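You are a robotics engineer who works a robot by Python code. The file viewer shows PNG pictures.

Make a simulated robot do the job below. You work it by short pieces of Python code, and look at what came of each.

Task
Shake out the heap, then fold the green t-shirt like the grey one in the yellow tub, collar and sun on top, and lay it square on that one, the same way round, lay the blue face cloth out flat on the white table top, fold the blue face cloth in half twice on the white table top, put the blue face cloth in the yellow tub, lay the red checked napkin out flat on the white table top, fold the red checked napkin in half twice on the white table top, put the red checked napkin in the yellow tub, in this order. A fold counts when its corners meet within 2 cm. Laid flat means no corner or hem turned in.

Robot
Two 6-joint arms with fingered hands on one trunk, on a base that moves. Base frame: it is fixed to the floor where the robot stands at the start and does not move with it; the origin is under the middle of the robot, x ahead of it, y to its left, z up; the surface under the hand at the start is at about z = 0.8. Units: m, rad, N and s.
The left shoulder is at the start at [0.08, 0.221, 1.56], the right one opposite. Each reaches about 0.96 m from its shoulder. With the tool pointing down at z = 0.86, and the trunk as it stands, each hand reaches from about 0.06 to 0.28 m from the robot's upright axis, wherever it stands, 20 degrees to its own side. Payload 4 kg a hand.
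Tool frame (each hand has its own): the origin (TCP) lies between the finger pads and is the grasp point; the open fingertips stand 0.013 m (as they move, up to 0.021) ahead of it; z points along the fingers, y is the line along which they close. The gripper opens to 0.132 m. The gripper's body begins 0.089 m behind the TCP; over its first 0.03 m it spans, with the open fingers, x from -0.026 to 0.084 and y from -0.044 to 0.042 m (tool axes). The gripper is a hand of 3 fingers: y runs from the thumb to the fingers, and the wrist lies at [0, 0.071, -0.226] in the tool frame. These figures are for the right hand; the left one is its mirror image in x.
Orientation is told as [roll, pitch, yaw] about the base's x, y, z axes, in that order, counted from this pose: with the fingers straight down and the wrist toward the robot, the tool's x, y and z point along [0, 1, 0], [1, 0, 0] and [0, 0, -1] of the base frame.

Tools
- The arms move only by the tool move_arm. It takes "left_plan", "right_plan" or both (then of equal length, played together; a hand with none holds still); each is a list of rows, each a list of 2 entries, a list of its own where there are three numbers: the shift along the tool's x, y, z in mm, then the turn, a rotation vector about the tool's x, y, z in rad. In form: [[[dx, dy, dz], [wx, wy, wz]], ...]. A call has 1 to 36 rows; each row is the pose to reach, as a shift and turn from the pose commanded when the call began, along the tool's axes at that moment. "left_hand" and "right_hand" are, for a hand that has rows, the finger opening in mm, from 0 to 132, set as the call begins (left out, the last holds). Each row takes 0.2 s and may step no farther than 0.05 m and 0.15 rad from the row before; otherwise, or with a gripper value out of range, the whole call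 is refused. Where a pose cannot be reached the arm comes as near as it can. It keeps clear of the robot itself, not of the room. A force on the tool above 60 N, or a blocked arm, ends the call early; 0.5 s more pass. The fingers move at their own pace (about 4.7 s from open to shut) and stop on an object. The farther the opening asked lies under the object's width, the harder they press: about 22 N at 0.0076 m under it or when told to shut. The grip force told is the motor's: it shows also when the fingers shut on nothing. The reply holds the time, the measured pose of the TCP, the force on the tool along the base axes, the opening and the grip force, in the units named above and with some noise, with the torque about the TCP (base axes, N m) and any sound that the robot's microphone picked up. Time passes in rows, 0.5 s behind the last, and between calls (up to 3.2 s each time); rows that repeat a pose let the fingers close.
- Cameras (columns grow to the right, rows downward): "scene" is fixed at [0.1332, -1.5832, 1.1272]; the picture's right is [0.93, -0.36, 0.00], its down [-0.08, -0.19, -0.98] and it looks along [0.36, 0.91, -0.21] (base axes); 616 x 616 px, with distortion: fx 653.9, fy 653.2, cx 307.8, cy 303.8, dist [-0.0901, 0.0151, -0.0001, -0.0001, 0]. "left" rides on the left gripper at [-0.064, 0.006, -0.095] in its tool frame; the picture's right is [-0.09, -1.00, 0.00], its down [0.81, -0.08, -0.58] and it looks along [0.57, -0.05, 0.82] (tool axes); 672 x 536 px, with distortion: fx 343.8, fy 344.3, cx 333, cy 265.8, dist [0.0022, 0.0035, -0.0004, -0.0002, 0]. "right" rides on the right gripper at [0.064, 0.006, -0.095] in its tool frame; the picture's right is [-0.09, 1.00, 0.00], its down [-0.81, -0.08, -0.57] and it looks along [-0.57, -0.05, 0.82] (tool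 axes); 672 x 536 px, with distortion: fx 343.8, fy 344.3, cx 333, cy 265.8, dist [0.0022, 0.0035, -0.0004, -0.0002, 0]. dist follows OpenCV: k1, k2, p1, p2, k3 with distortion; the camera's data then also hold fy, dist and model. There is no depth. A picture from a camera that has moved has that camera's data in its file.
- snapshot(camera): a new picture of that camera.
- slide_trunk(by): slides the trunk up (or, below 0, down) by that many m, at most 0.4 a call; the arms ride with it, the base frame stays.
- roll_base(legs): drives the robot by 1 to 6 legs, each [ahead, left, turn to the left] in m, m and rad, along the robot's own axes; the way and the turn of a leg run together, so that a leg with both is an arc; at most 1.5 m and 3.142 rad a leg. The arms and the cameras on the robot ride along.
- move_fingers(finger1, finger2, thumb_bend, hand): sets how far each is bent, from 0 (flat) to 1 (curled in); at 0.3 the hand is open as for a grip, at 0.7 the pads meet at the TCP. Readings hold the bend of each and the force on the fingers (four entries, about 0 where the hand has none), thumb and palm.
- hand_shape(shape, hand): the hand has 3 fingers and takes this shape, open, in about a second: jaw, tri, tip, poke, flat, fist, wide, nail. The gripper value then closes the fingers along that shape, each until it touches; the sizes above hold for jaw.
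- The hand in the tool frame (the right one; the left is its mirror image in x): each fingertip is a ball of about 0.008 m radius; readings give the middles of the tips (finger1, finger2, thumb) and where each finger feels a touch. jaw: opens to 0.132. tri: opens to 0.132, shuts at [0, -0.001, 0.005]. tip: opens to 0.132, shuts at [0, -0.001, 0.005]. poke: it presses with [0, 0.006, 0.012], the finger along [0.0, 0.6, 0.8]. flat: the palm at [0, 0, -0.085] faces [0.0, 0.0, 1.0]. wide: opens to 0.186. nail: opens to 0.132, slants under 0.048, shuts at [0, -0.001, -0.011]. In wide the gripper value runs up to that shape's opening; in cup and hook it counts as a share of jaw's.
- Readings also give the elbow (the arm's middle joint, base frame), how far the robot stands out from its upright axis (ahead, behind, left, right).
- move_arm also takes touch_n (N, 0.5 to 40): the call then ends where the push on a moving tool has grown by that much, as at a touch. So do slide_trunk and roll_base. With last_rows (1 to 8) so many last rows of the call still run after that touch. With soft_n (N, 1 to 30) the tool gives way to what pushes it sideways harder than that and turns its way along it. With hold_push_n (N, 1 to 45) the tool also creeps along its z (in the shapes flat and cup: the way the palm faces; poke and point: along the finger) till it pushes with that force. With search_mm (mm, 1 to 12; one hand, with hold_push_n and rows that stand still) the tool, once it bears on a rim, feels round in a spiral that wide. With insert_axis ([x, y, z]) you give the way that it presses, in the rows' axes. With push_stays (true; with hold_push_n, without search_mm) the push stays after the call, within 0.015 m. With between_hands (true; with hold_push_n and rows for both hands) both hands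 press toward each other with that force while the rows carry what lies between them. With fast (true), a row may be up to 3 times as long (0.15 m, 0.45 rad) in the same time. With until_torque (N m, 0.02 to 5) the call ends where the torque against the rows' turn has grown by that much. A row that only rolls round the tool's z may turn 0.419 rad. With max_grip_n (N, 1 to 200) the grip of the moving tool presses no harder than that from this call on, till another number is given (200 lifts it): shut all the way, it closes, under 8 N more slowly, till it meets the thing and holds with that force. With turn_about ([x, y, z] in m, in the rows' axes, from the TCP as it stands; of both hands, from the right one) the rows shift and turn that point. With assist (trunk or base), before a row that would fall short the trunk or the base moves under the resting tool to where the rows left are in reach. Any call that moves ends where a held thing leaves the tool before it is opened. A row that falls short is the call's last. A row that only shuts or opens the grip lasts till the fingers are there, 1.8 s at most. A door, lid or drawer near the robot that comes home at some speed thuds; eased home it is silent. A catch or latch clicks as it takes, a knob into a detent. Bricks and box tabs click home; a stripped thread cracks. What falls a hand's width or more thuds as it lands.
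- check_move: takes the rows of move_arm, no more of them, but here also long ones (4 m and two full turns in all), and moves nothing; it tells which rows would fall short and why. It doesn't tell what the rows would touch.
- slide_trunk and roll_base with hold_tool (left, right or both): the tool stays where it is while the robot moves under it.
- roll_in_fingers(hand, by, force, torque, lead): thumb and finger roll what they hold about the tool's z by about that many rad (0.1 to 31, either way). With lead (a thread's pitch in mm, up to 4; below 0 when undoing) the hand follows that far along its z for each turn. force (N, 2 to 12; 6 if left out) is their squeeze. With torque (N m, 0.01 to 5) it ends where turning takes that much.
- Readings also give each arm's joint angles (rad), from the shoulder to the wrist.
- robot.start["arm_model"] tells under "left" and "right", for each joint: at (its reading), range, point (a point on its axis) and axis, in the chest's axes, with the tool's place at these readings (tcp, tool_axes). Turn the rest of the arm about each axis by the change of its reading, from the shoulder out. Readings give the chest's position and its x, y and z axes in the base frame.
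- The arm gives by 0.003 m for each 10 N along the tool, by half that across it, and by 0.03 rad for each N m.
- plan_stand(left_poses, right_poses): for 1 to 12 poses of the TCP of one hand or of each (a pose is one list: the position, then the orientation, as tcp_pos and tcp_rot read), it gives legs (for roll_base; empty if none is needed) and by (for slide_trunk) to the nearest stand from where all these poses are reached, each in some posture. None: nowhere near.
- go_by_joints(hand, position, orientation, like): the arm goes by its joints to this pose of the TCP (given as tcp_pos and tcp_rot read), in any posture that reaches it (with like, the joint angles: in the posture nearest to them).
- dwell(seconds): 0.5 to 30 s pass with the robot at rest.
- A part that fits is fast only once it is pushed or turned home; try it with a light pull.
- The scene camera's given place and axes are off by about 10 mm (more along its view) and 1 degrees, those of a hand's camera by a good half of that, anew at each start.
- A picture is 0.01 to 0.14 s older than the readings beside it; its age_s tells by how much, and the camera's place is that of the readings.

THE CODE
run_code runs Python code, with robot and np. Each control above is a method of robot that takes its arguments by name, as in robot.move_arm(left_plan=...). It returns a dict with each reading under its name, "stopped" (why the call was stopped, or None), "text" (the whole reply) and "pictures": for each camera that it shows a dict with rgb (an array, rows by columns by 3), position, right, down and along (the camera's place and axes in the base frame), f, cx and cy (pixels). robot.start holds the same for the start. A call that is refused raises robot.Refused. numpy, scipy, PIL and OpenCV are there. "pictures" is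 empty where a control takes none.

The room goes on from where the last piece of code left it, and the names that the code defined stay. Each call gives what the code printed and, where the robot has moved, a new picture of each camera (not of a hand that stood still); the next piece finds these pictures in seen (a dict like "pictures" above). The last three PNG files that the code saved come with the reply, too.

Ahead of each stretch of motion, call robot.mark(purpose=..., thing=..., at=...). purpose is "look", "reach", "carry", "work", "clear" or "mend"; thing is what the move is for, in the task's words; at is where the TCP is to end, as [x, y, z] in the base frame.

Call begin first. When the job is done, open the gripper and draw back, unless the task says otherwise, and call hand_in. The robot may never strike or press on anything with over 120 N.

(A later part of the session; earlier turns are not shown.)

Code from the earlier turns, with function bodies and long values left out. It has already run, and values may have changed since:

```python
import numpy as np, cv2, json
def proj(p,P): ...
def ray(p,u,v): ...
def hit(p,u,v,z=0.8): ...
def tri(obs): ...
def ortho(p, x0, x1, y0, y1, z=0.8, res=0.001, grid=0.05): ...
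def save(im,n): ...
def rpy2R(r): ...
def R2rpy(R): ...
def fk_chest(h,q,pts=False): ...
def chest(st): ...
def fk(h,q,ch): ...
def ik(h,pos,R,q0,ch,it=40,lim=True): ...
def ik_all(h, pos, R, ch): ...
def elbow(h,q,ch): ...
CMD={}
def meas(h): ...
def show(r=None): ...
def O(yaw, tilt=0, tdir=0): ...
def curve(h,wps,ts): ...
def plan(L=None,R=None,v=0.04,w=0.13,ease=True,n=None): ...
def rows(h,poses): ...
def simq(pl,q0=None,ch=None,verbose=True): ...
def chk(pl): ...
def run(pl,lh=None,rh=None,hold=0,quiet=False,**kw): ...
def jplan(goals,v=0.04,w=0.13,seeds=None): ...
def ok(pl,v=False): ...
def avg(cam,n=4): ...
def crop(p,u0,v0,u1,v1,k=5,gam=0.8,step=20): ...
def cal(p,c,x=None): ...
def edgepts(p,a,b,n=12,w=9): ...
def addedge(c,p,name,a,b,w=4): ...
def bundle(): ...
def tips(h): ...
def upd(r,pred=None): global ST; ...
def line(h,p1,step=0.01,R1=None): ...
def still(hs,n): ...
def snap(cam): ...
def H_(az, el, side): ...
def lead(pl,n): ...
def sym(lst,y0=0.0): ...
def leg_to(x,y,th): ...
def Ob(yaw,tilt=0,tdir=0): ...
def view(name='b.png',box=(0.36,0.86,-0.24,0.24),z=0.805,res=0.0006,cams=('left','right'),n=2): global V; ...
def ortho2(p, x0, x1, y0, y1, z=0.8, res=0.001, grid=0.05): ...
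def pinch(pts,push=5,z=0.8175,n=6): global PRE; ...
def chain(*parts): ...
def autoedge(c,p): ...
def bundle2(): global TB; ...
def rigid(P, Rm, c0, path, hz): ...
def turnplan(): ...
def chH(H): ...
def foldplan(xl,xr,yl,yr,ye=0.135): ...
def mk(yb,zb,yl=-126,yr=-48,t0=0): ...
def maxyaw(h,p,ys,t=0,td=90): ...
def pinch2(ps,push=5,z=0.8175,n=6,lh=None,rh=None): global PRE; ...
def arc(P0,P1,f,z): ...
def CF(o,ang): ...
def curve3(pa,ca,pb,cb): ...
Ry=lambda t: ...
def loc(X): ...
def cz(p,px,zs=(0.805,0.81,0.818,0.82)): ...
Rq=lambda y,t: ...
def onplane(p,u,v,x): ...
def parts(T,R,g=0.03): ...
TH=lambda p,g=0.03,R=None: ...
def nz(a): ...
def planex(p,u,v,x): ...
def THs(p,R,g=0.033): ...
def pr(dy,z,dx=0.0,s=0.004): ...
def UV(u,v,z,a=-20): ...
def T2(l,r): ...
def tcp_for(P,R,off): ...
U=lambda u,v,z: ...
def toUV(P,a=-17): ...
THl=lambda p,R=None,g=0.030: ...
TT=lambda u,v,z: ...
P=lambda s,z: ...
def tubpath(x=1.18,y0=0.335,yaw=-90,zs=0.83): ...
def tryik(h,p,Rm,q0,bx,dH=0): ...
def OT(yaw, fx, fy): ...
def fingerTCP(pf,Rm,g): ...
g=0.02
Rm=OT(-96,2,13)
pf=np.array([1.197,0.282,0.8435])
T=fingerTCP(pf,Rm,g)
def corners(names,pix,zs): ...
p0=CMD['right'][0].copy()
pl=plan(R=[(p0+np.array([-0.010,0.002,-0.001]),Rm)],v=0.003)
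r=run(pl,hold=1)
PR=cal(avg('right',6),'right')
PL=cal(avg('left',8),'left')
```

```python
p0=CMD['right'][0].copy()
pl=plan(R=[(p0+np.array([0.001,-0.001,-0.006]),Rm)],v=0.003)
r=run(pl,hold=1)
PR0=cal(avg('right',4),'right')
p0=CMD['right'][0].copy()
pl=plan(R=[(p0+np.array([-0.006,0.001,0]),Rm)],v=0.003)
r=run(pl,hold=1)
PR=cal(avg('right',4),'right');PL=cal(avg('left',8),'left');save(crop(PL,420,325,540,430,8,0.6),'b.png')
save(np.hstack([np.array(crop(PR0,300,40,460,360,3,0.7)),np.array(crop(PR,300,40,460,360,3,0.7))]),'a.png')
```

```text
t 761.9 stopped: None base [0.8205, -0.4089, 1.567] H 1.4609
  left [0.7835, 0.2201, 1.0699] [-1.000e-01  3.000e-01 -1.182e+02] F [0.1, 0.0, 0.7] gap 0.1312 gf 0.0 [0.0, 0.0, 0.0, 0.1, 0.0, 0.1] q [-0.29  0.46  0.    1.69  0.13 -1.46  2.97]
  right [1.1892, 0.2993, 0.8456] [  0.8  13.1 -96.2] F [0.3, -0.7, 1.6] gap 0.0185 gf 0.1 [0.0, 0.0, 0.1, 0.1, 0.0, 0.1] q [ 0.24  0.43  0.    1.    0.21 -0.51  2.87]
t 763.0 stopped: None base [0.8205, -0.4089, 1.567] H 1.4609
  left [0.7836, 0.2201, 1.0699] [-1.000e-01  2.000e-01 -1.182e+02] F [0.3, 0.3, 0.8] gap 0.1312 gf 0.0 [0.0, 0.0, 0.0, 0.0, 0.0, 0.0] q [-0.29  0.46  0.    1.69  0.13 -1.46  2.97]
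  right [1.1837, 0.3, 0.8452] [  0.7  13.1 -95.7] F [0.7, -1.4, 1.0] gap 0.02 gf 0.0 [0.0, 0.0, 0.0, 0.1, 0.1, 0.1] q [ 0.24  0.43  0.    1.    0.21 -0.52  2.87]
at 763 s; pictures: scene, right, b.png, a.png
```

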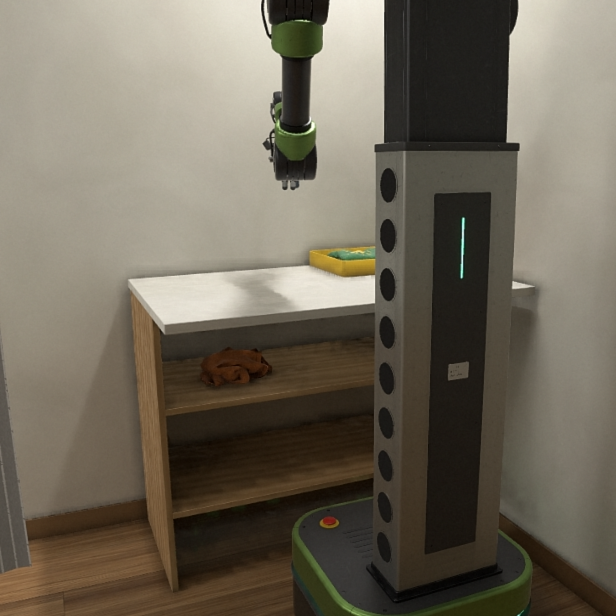

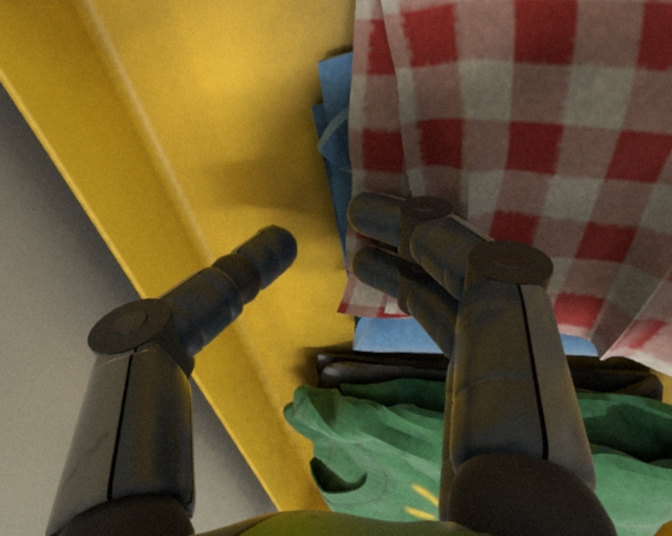

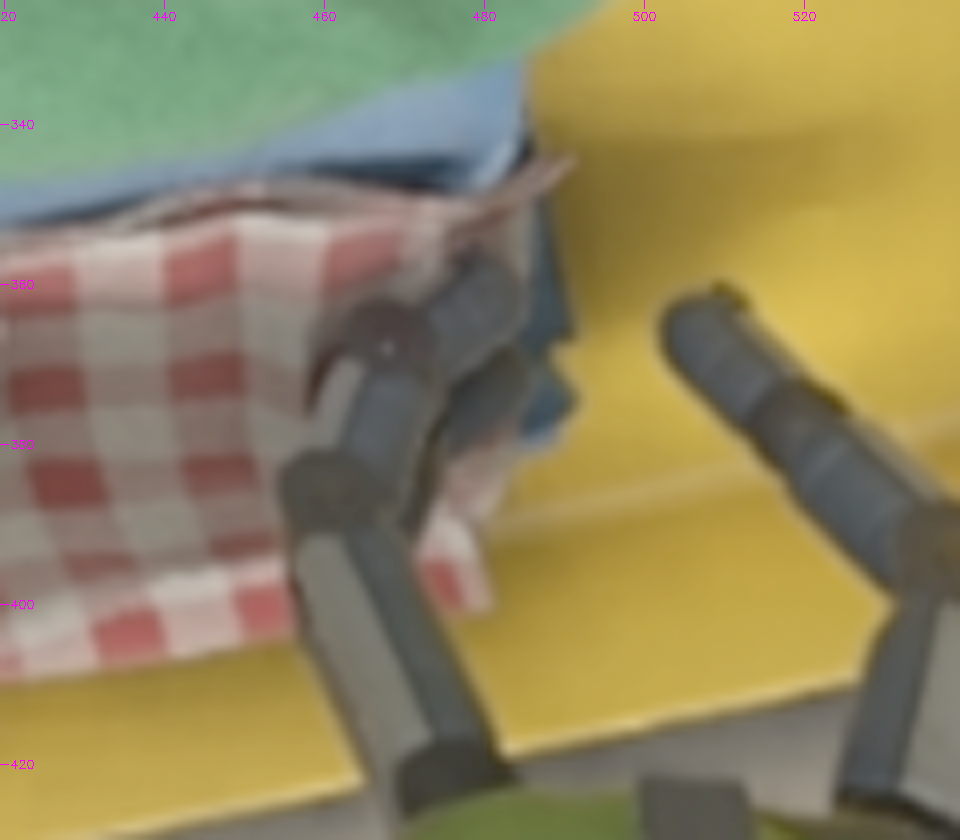

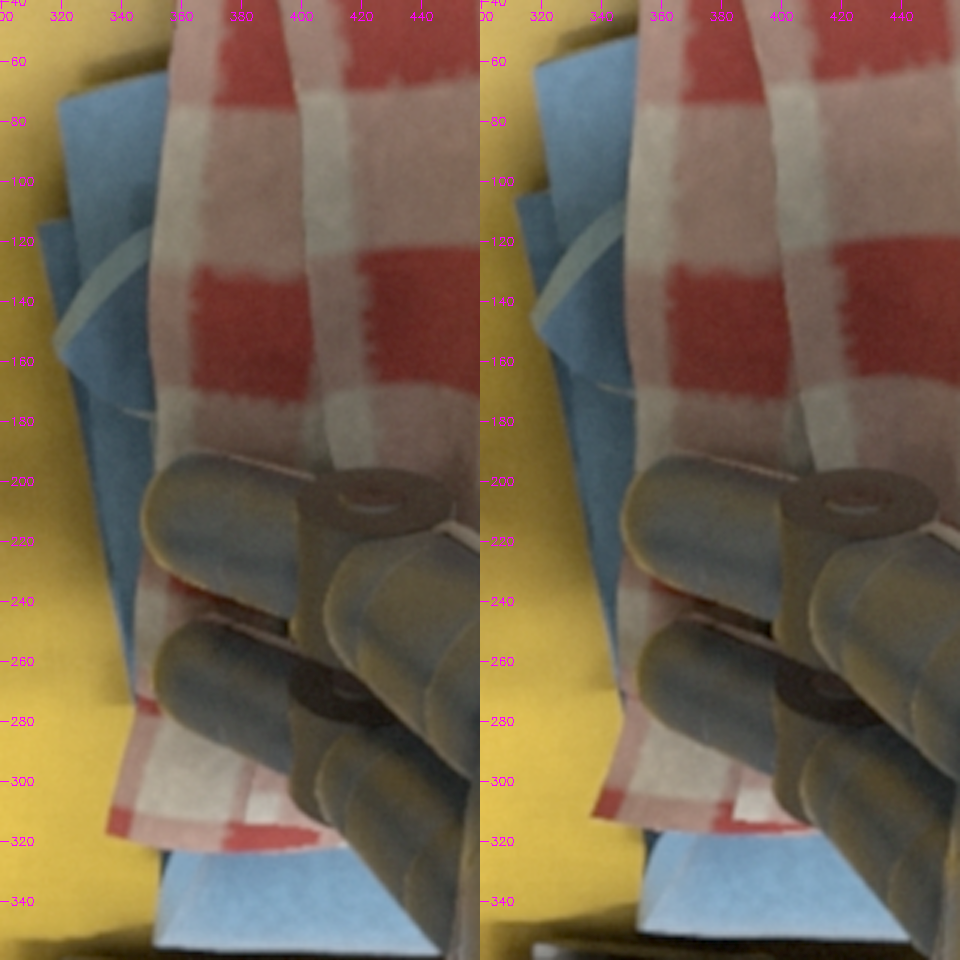

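```python
PR0=PR
p0=CMD['right'][0].copy()
pl=plan(R=[(p0+np.array([-0.008,0.0015,0.001]),OT(-94.5,2,13))],v=0.003)
r=run(pl,hold=1)
PR=cal(avg('right',4),'right');PL=cal(avg('left',8),'left');save(crop(PL,420,325,540,430,8,0.6),'b.png')
save(np.hstack([np.array(crop(PR0,290,20,460,360,3,0.7)),np.array(crop(PR,290,20,460,360,3,0.7))]),'a.png')
```

```text
t 764.8 stopped: None base [0.8205, -0.4089, 1.567] H 1.4609
  left [0.7836, 0.2201, 1.0699] [-1.000e-01  2.000e-01 -1.182e+02] F [0.4, 0.2, 0.5] gap 0.1312 gf 0.0 [0.0, 0.0, 0.1, 0.0, 0.0, 0.1] q [-0.29  0.46  0.    1.69  0.13 -1.46  2.97]
  right [1.1754, 0.3018, 0.8458] [  0.7  12.9 -94.3] F [0.7, -1.3, 1.0] gap 0.0194 gf 0.1 [0.0, 0.0, 0.1, 0.0, 0.1, 0.1] q [ 0.22  0.44  0.    1.    0.22 -0.52  2.84]
at 765 s; pictures: scene, right, b.png, a.png
```

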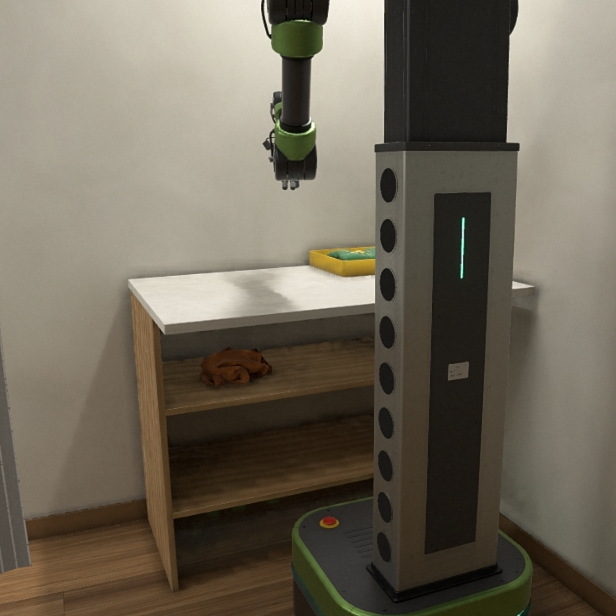

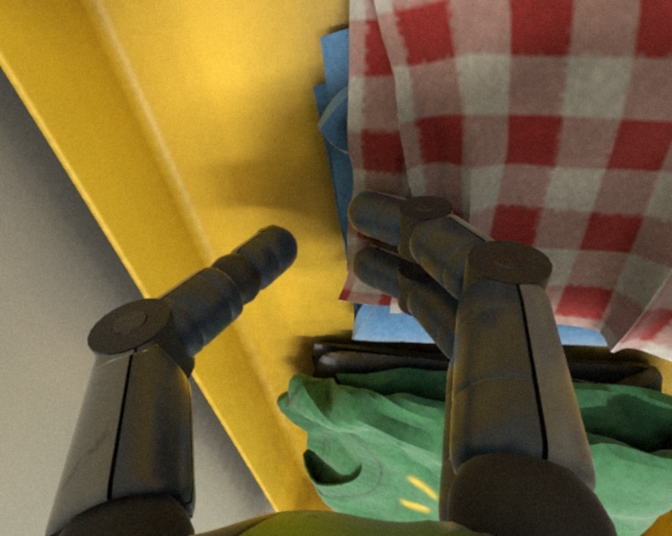

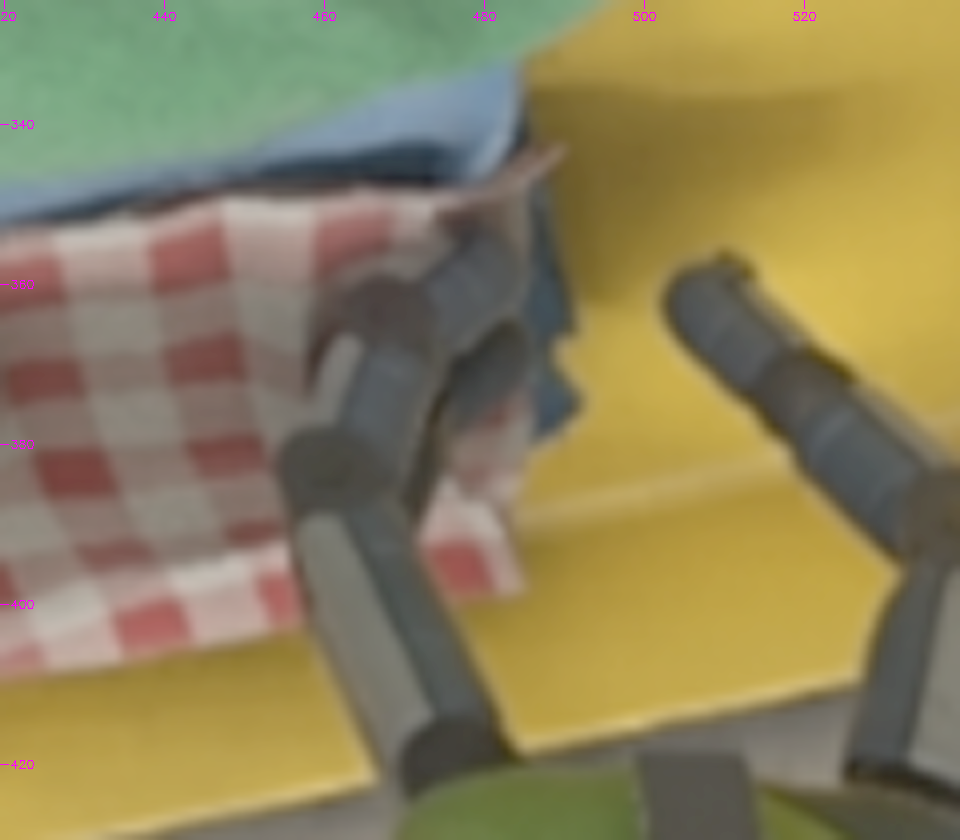

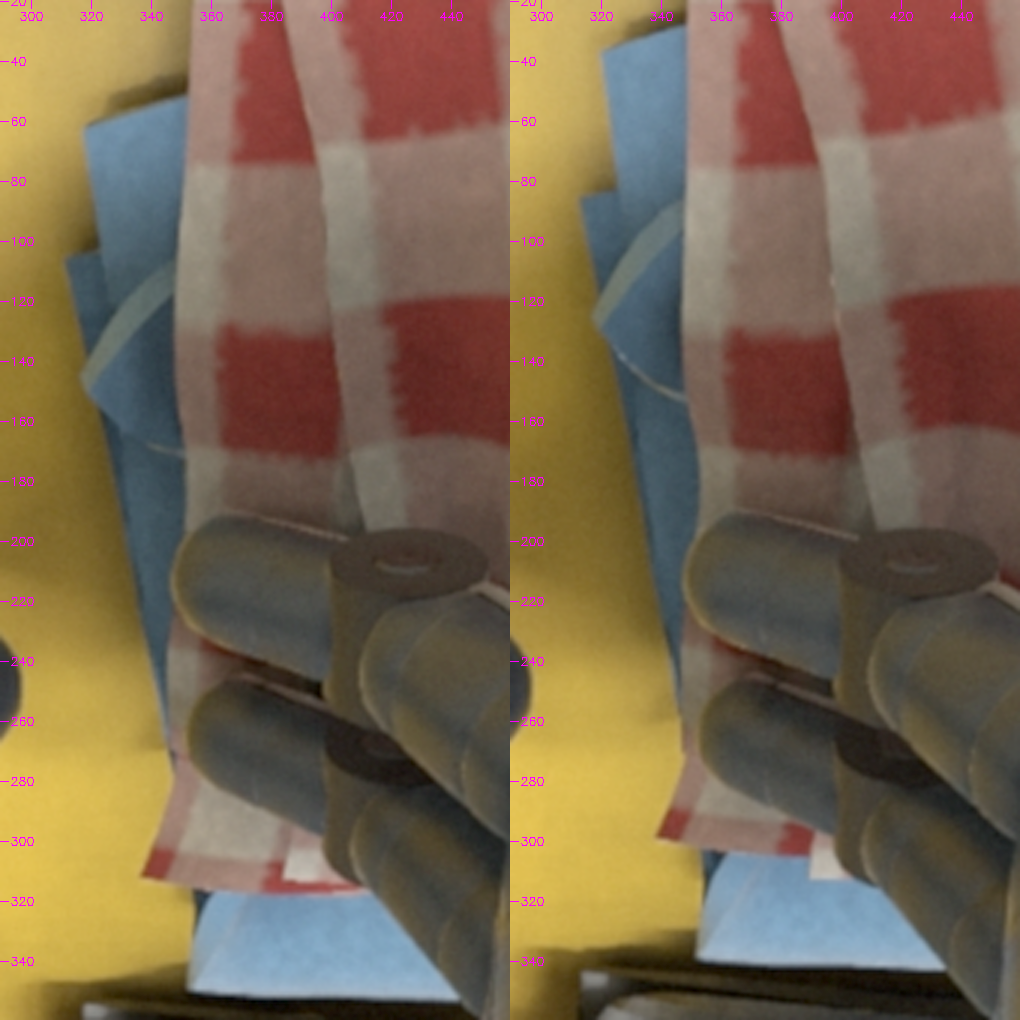

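```python
p0=CMD['right'][0].copy();Rm=OT(-92,1,12)
pf=np.array([1.166,0.258,0.8365]);T=fingerTCP(pf,Rm,0.02);print(T)
pl=plan(R=[(p0+np.array([0,-0.001,0.016]),None),(T+np.array([0,0.004,0.03]),Rm)],v=0.01)
assert ok(pl,True)
r=run(pl,hold=1)
PR=cal(avg('right',8),'right');PL=cal(avg('left',10),'left');save(crop(PL,420,325,540,430,8,0.6),'b.png')
save(crop(PR,200,0,460,340,3,0.7),'a.png')
```

```text
[1.16650871 0.27455529 0.84514081]
right 7 rows err 0.0001 0.000 elbow z 1.12 jump 0.05 qmin [ 0.22  0.36  0.    0.98  0.21 -0.67  2.83] qmax [ 0.23  0.45  0.    1.2   0.23 -0.52  2.86]
t 766.6 stopped: None base [0.8205, -0.4089, 1.567] H 1.4609
  left [0.7835, 0.2201, 1.0699] [-1.000e-01  2.000e-01 -1.182e+02] F [0.3, 0.1, 0.5] gap 0.1312 gf 0.0 [0.1, 0.0, 0.1, 0.0, 0.1, 0.0] q [-0.29  0.46  0.    1.69  0.13 -1.46  2.97]
  right [1.1662, 0.2786, 0.875] [  0.4  12.2 -92.2] F [-0.1, -1.3, 0.3] gap 0.0194 gf 0.1 [0.1, 0.1, 0.1, 0.1, 0.1, 0.0] q [ 0.23  0.35  0.    1.22  0.23 -0.68  2.84]
at 767 s; pictures: scene, right, b.png, a.png
```

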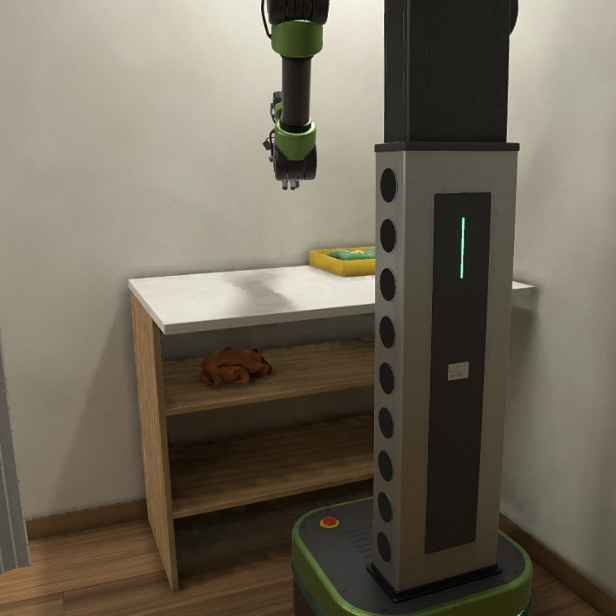

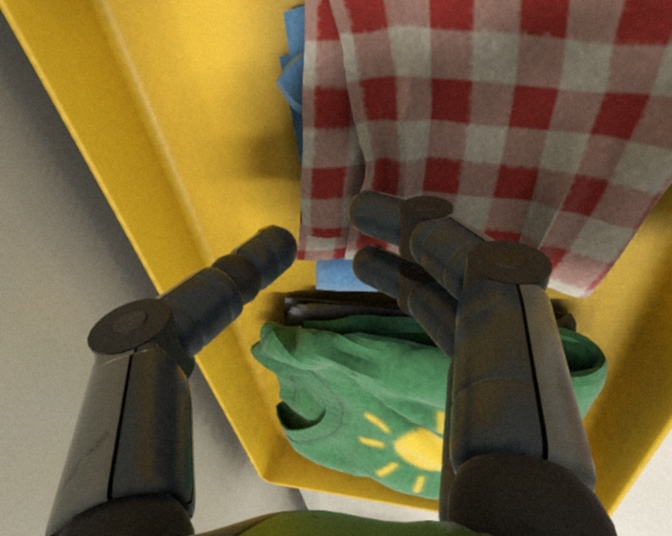

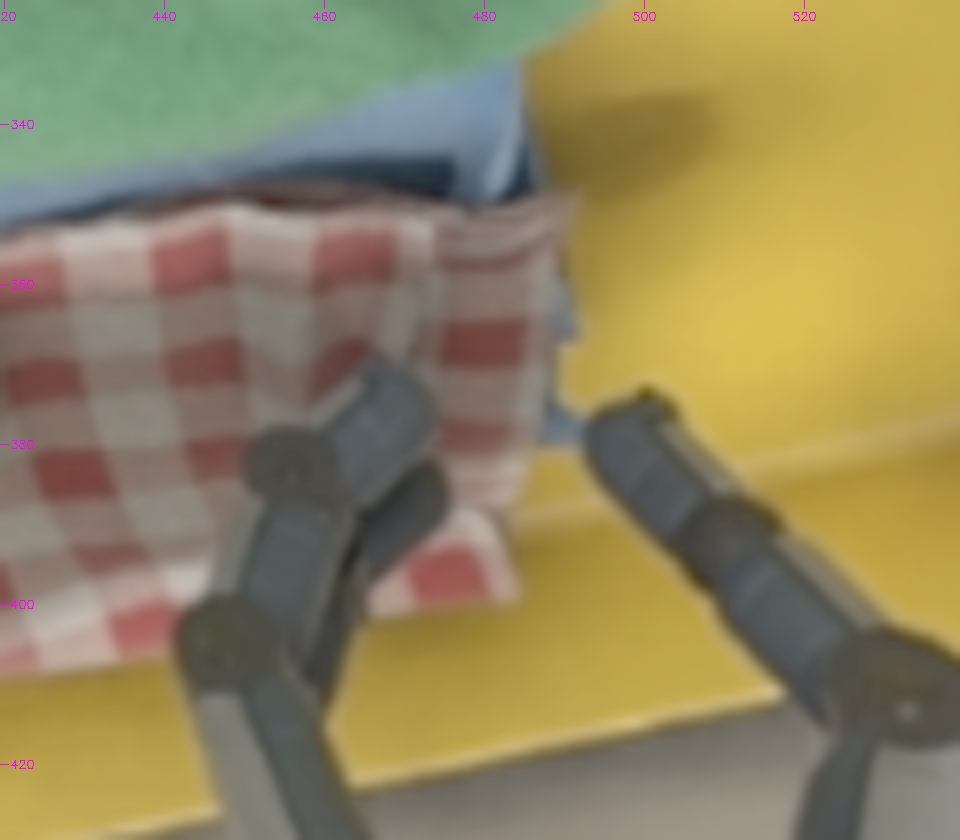

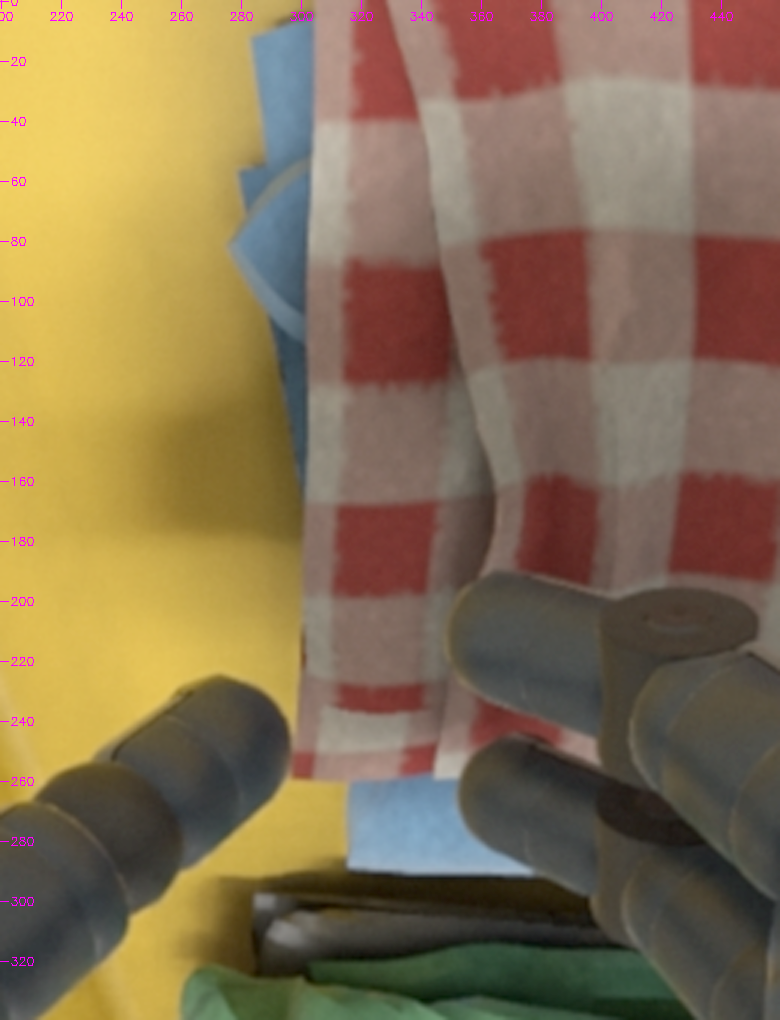

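```python
corners(['L2','L3','L4','fcA','fcB','fcC','fc tube'],[(297,259),(300,235),(345,259),(283,11),(279,56),(276,82),(315,290)],[0.841,0.839,0.841,0.81,0.807,0.835,0.834])
pf=np.array([1.168,0.257,0.8365]);T=fingerTCP(pf,Rm,0.02)
pl=plan(R=[(T,Rm)],v=0.007)
r=run(pl,hold=1,quiet=True)
PR0=cal(avg('right',4),'right')
pl=plan(R=[(T+np.array([0.001,0.008,0]),Rm)],v=0.003)
r=run(pl,hold=1)
PR=cal(avg('right',4),'right');PL=cal(avg('left',8),'left');save(crop(PL,400,325,520,430,8,0.6),'b.png')
save(np.hstack([np.array(crop(PR0,230,20,430,350,3,0.7)),np.array(crop(PR,230,20,430,350,3,0.7))]),'a.png')
```

```text
L2 [1.1391 0.3042 0.841 ]
L3 [1.1518 0.3007 0.839 ]
L4 [1.1393 0.2793 0.841 ]
fcA [1.2404 0.2995 0.81  ]
fcB [1.2252 0.3059 0.807 ]
fcC [1.2178 0.2989 0.835 ]
fc tube [1.1135 0.3008 0.834 ]
t 769.6 stopped: None base [0.8205, -0.4089, 1.567] H 1.4609
  left [0.7835, 0.2201, 1.0699] [-1.000e-01  2.000e-01 -1.182e+02] F [0.2, 0.3, 0.4] gap 0.1312 gf 0.0 [0.1, 0.0, 0.0, 0.0, 0.0, 0.0] q [-0.29  0.46  0.    1.69  0.13 -1.46  2.97]
  right [1.1697, 0.2811, 0.8454] [  0.8  11.9 -91.6] F [0.2, -1.6, 0.7] gap 0.0194 gf 0.0 [0.1, 0.1, 0.0, 0.1, 0.1, 0.0] q [ 0.23  0.37  0.    1.1   0.28 -0.59  2.77]
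at 770 s; pictures: scene, right, b.png, a.png
```

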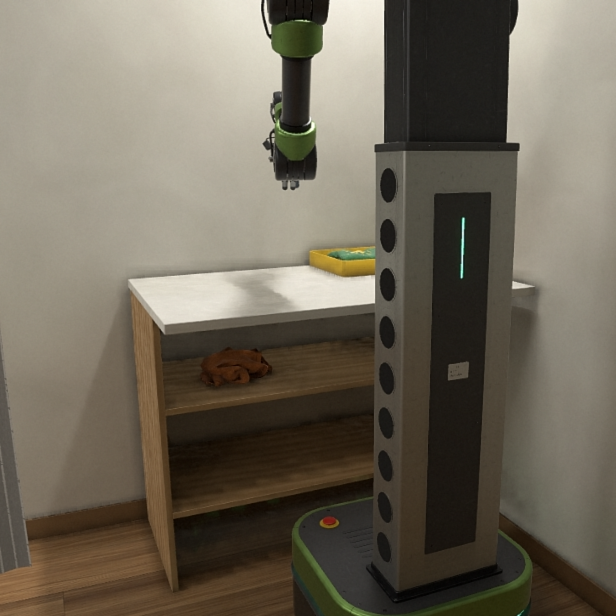

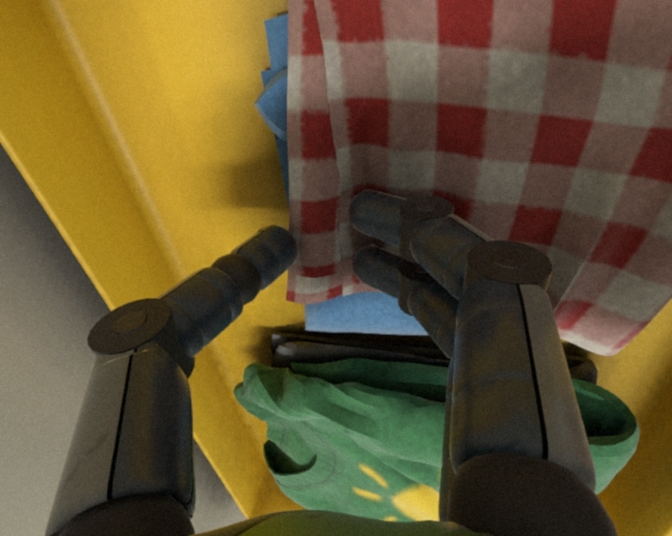

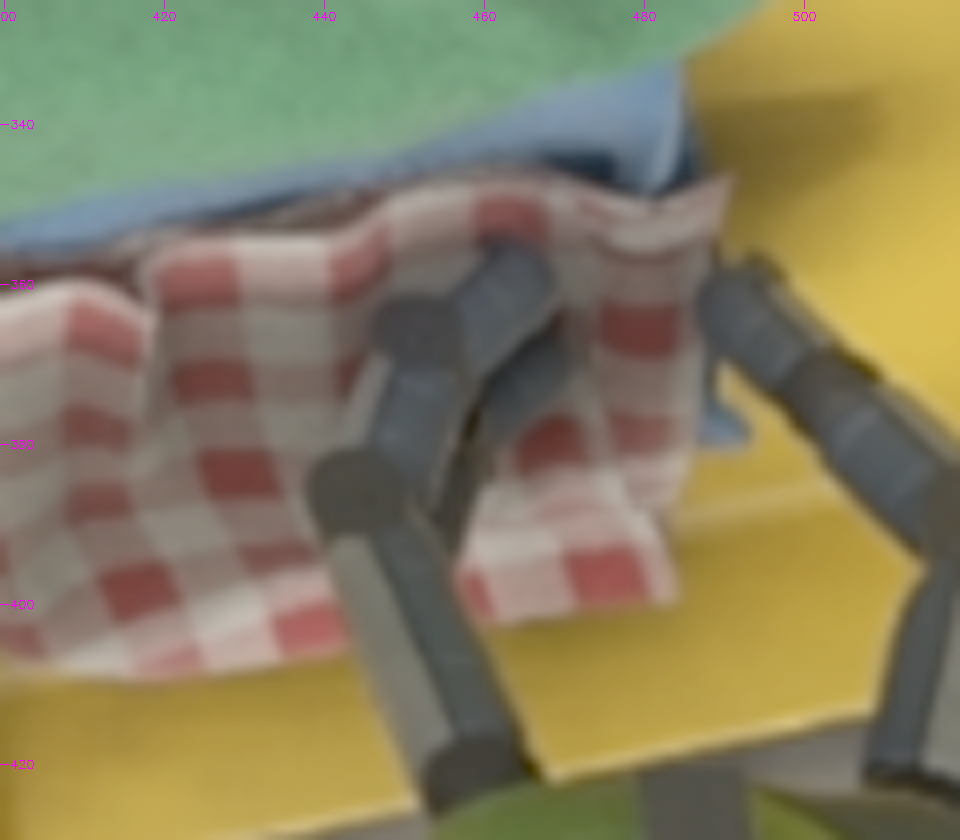

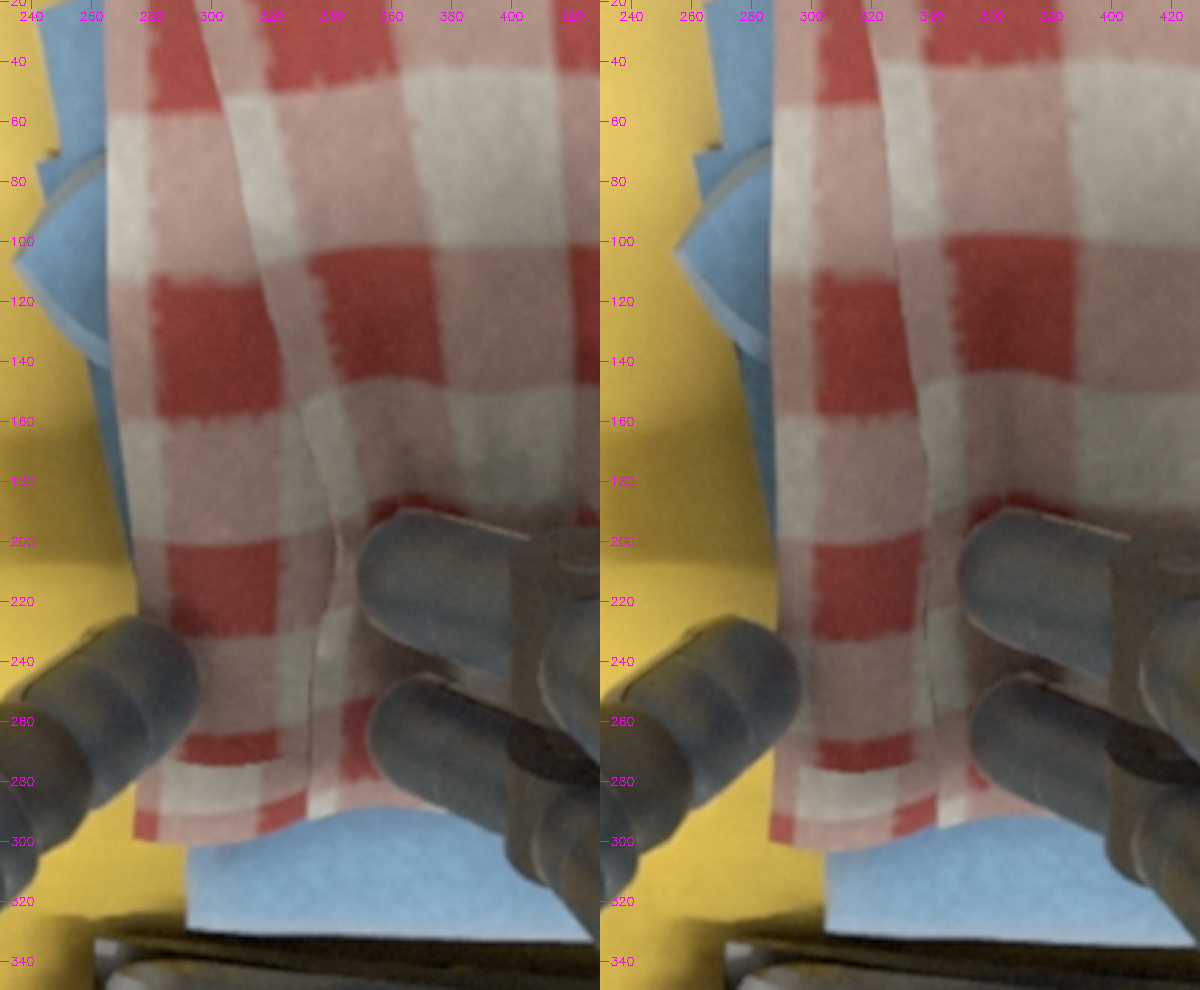

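```python
Rm=OT(-92,12,12)
pf=np.array([1.168,0.265,0.8335]);T=fingerTCP(pf,Rm,0.02);print(parts(T,Rm,0.02))
pl=plan(R=[(T,Rm)],v=0.004,w=0.06)
assert ok(pl)
r=run(pl,hold=1,quiet=True)
PR0=cal(avg('right',4),'right')
pl=plan(R=[(T+np.array([0.001,0.009,0]),Rm)],v=0.003)
r=run(pl,hold=1)
PR=cal(avg('right',4),'right');PL=cal(avg('left',8),'left');save(crop(PL,400,325,520,430,8,0.6),'b.png')
save(np.hstack([np.array(crop(PR0,230,20,430,350,3,0.7)),np.array(crop(PR,230,20,430,350,3,0.7))]),'a.png')
```

```text
{'thumb': array([1.168, 0.301, 0.842]), 'f1': array([1.18 , 0.264, 0.836]), 'f2': array([1.156, 0.266, 0.831]), 'tknuck': array([1.158, 0.322, 0.899]), 'cam': array([1.229, 0.25 , 0.953]), 'wrist': array([1.12 , 0.166, 1.043])}
t 772.6 stopped: None base [0.8205, -0.4089, 1.567] H 1.4609
  left [0.7834, 0.22, 1.0699] [-1.000e-01  3.000e-01 -1.182e+02] F [0.3, -0.2, 0.6] gap 0.1312 gf 0.0 [0.1, 0.1, 0.1, 0.0, 0.0, 0.1] q [-0.29  0.46  0.    1.69  0.13 -1.46  2.97]
  right [1.168, 0.2905, 0.8424] [ 12.   12.5 -90.7] F [0.5, -2.7, 2.0] gap 0.0196 gf 0.0 [0.1, 0.1, 0.0, 0.1, 0.1, 0.0] q [ 0.15  0.38  0.    1.05 -0.11 -0.5   3.02]
at 773 s; pictures: scene, right, b.png, a.png
```

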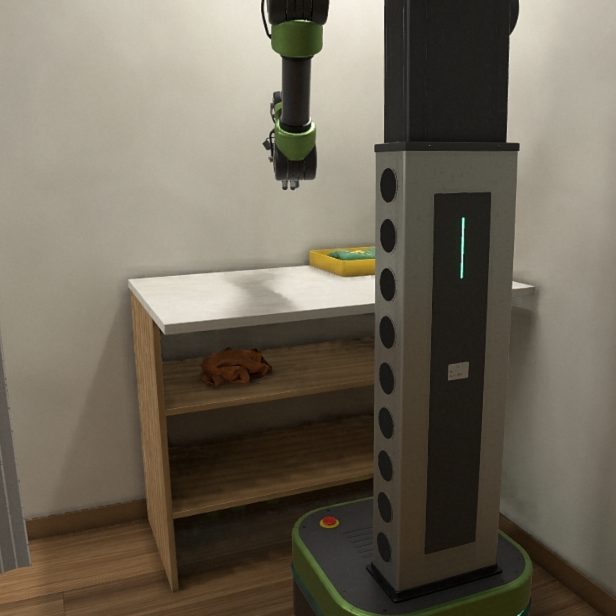

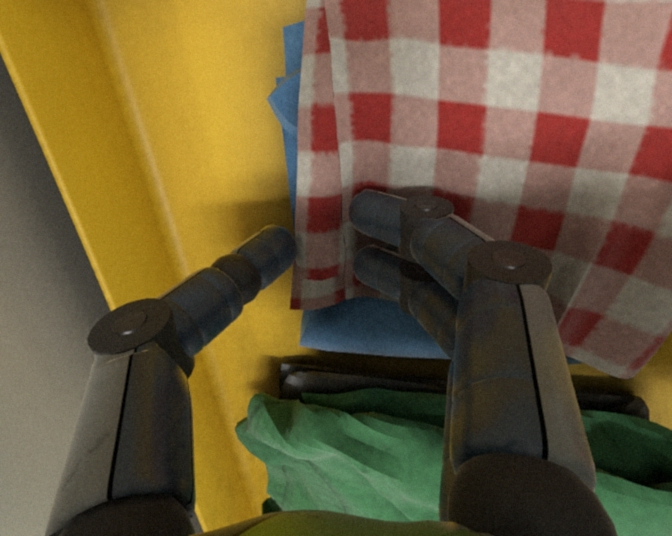

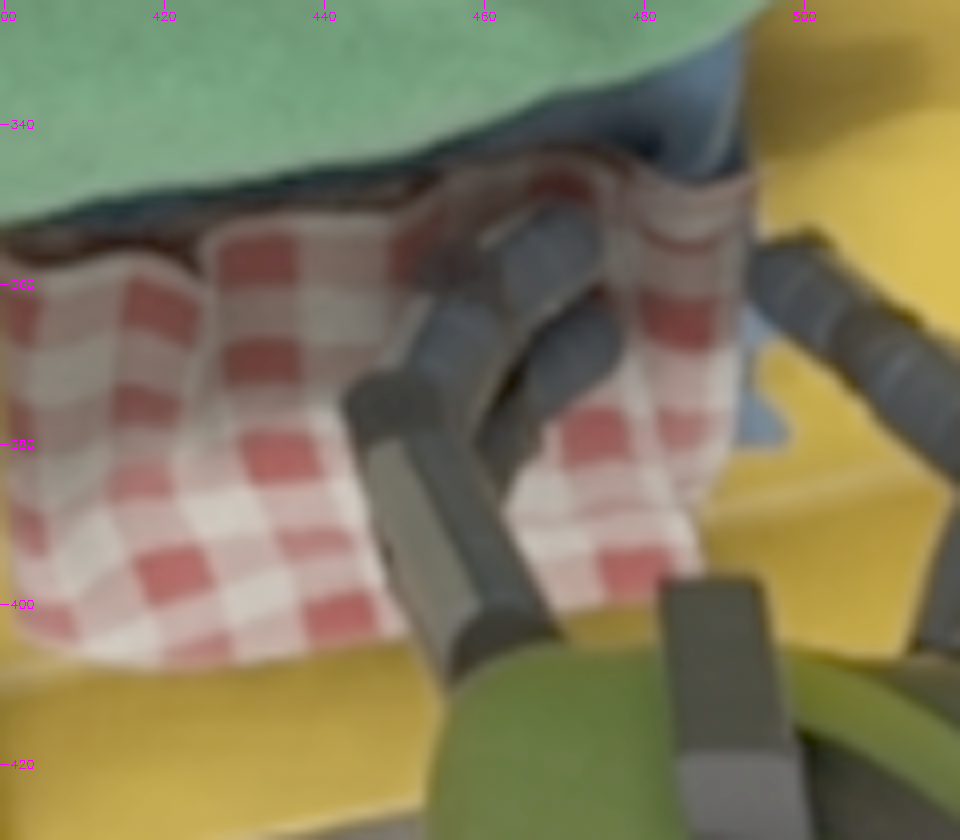

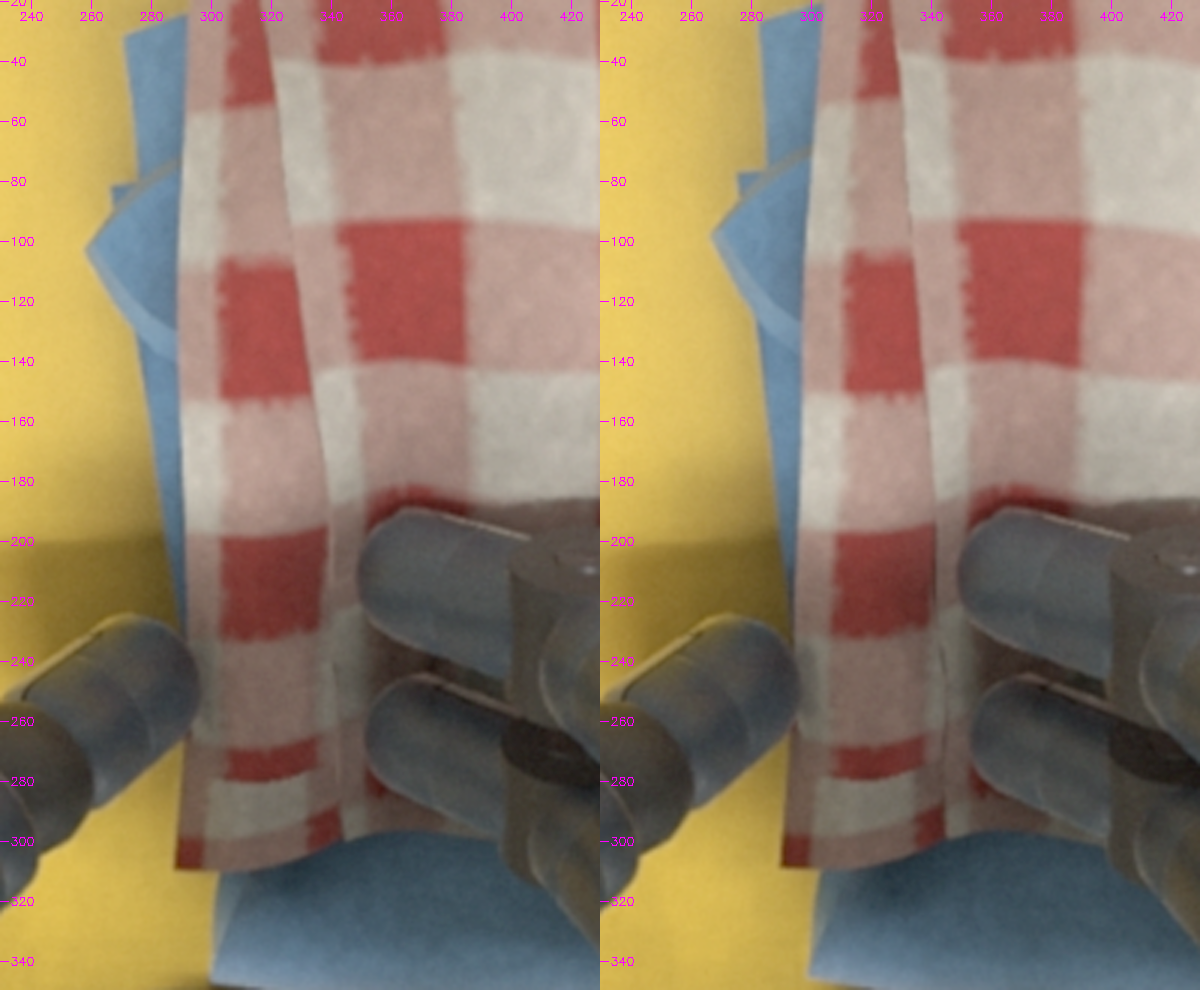

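```python
Rm=OT(-88,11,12)
pf=np.array([1.169,0.2735,0.8362]);T=fingerTCP(pf,Rm,0.02);print(parts(T,Rm,0.02))
pl=plan(R=[(T,Rm)],v=0.004,w=0.06)
assert ok(pl)
r=run(pl,hold=0,quiet=True)
PR0=cal(avg('right',4),'right')
pl=plan(R=[(T+np.array([0.0005,0.006,0]),Rm)],v=0.003)
r=run(pl,hold=1)
PR=cal(avg('right',4),'right');PL=cal(avg('left',8),'left');save(crop(PL,400,325,520,430,8,0.6),'b.png')
save(np.hstack([np.array(crop(PR0,230,20,430,350,3,0.7)),np.array(crop(PR,230,20,430,350,3,0.7))]),'a.png')
```

```text
{'thumb': array([1.167, 0.309, 0.845]), 'f1': array([1.181, 0.274, 0.839]), 'f2': array([1.157, 0.273, 0.834]), 'tknuck': array([1.155, 0.331, 0.901]), 'cam': array([1.231, 0.265, 0.956]), 'wrist': array([1.128, 0.174, 1.047])}
t 774.7 stopped: None base [0.8205, -0.4089, 1.567] H 1.4609
  left [0.7834, 0.2201, 1.0698] [-1.000e-01  2.000e-01 -1.182e+02] F [0.4, -0.1, 0.3] gap 0.1312 gf 0.0 [0.0, 0.0, 0.0, 0.0, 0.0, 0.0] q [-0.29  0.46  0.    1.69  0.13 -1.46  2.97]
  right [1.1679, 0.2954, 0.8441] [ 11.5  11.4 -86.8] F [0.3, -2.3, 1.4] gap 0.0193 gf 0.0 [0.0, 0.1, 0.2, 0.1, 0.1, 0.0] q [ 0.16  0.4   0.    1.04  0.04 -0.52  2.84]
at 775 s; pictures: scene, right, b.png, a.png
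```

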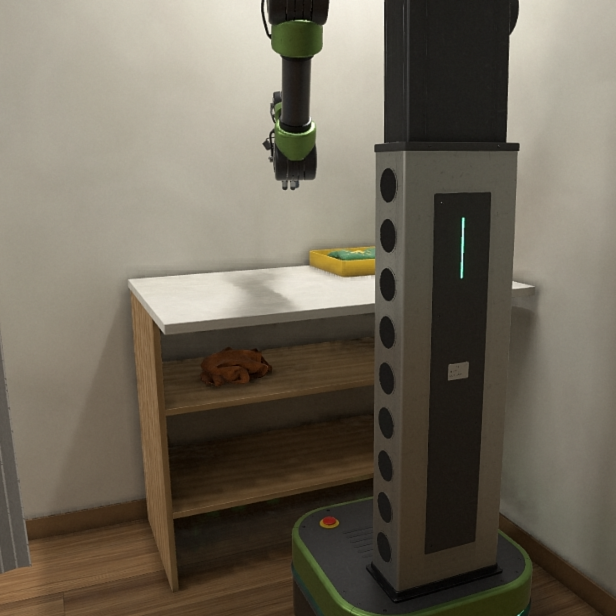

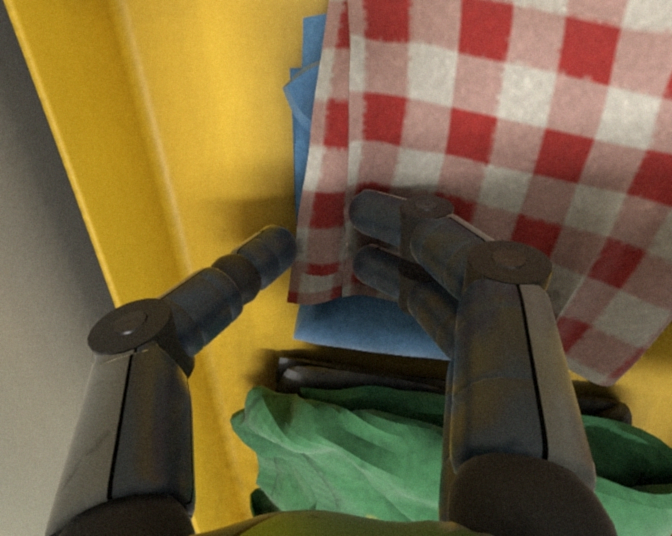

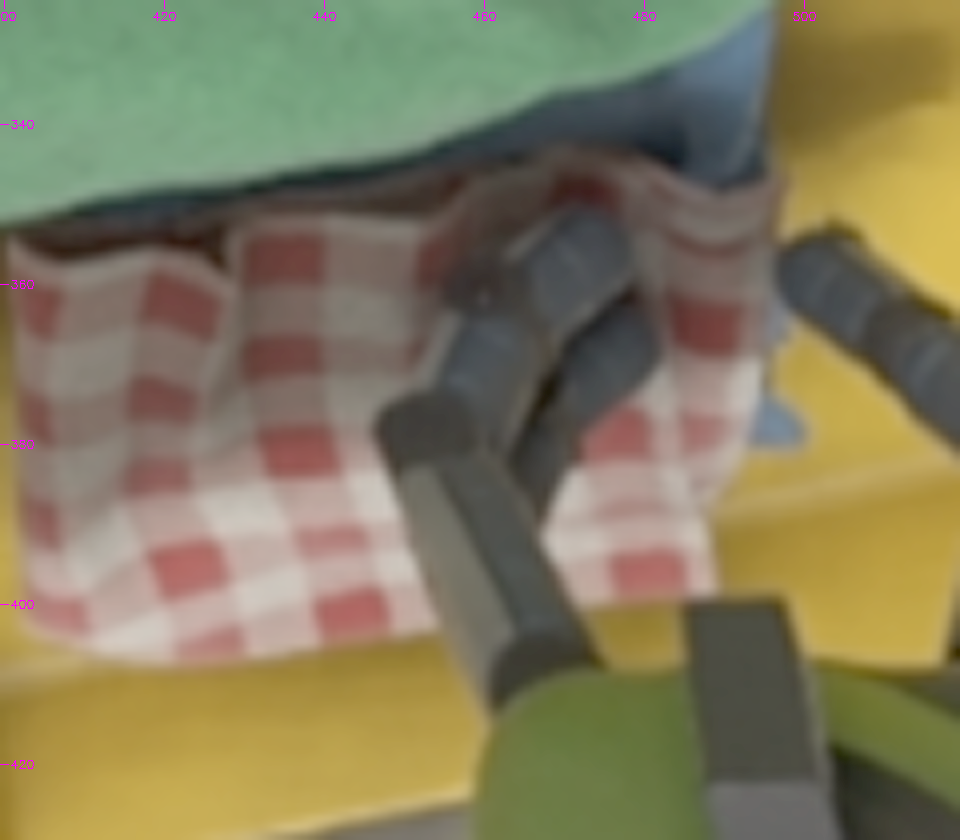

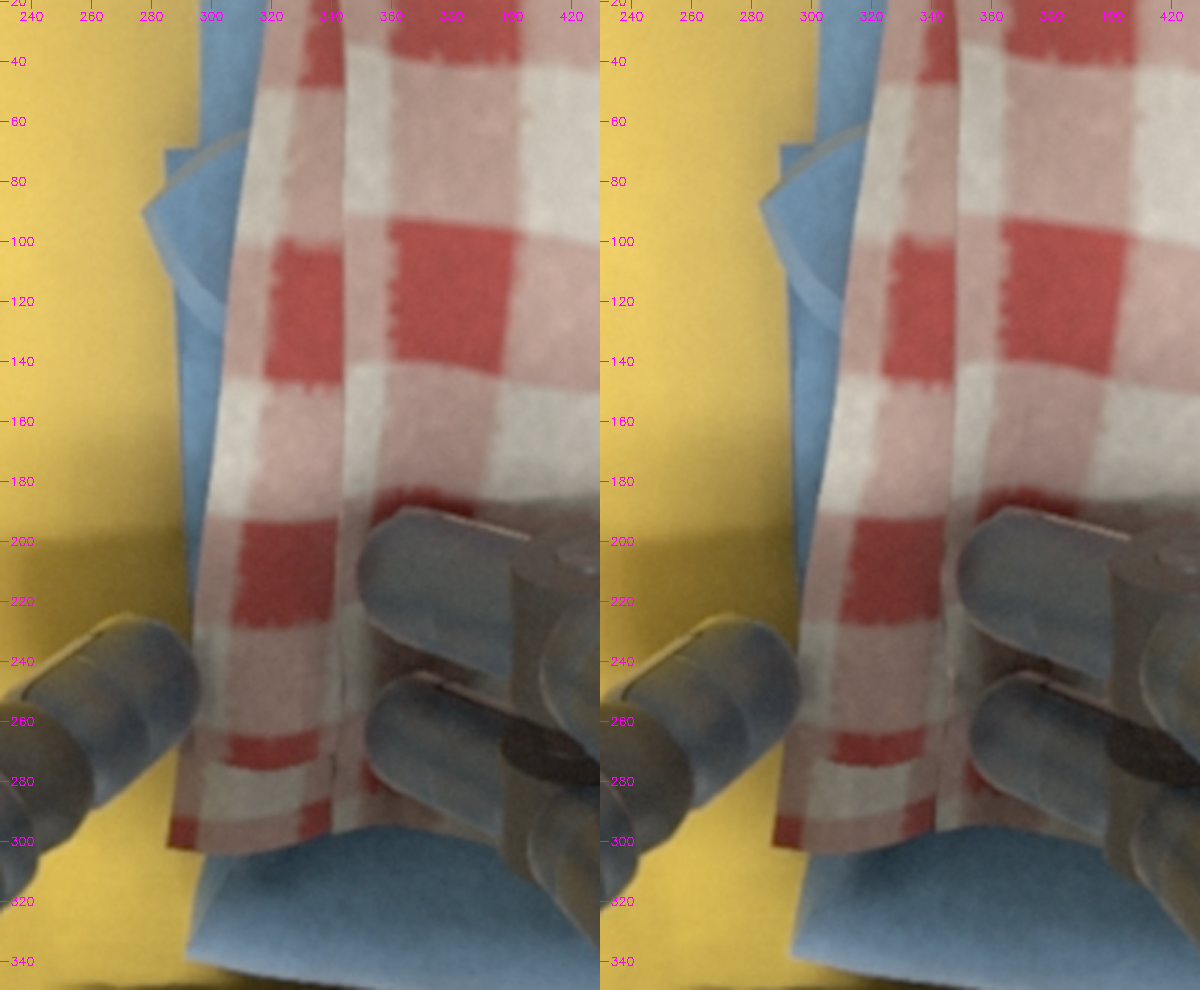

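```python
p0=CMD['right'][0].copy();Rm=OT(-86,6,1)
pl=plan(R=[(p0+np.array([0,-0.001,0.016]),OT(-87,9,9)),([1.166,0.288,0.878],Rm)],v=0.01,w=0.07)
assert ok(pl,True)
r=run(pl,rh=15,hold=1)
PR=cal(avg('right',8),'right');PL=cal(avg('left',10),'left');save(crop(PL,400,325,520,430,8,0.6),'b.png')
save(crop(PR,200,0,460,340,3,0.7),'a.png')
```

```text
right 6 rows err 0.0001 0.000 elbow z 1.13 jump 0.08 qmin [ 0.16  0.42  0.    1.01  0.05 -0.83  2.8 ] qmax [ 0.18  0.51  0.    1.04  0.12 -0.53  2.84]
t 776.1 stopped: stopped in row 5 (right hand): the held thing left the tool; the commanded pose is now the measured one base [0.8205, -0.4089, 1.567] H 1.4609
  left [0.7835, 0.2202, 1.0699] [-1.000e-01  2.000e-01 -1.182e+02] F [0.3, 0.1, 0.6] gap 0.1312 gf 0.0 [0.1, 0.0, 0.0, 0.0, 0.0, 0.1] q [-0.29  0.46  0.    1.7   0.13 -1.46  2.97]
  right [1.1672, 0.2916, 0.8715] [  7.2   3.8 -86.3] F [-0.8, -1.0, 1.0] gap 0.0158 gf 0.0 [0.1, 0.1, 0.0, 0.0, 0.1, 0.1] q [ 0.18  0.47  0.    1.07  0.11 -0.76  2.8 ]
at 776 s; pictures: scene, right, b.png, a.png
```

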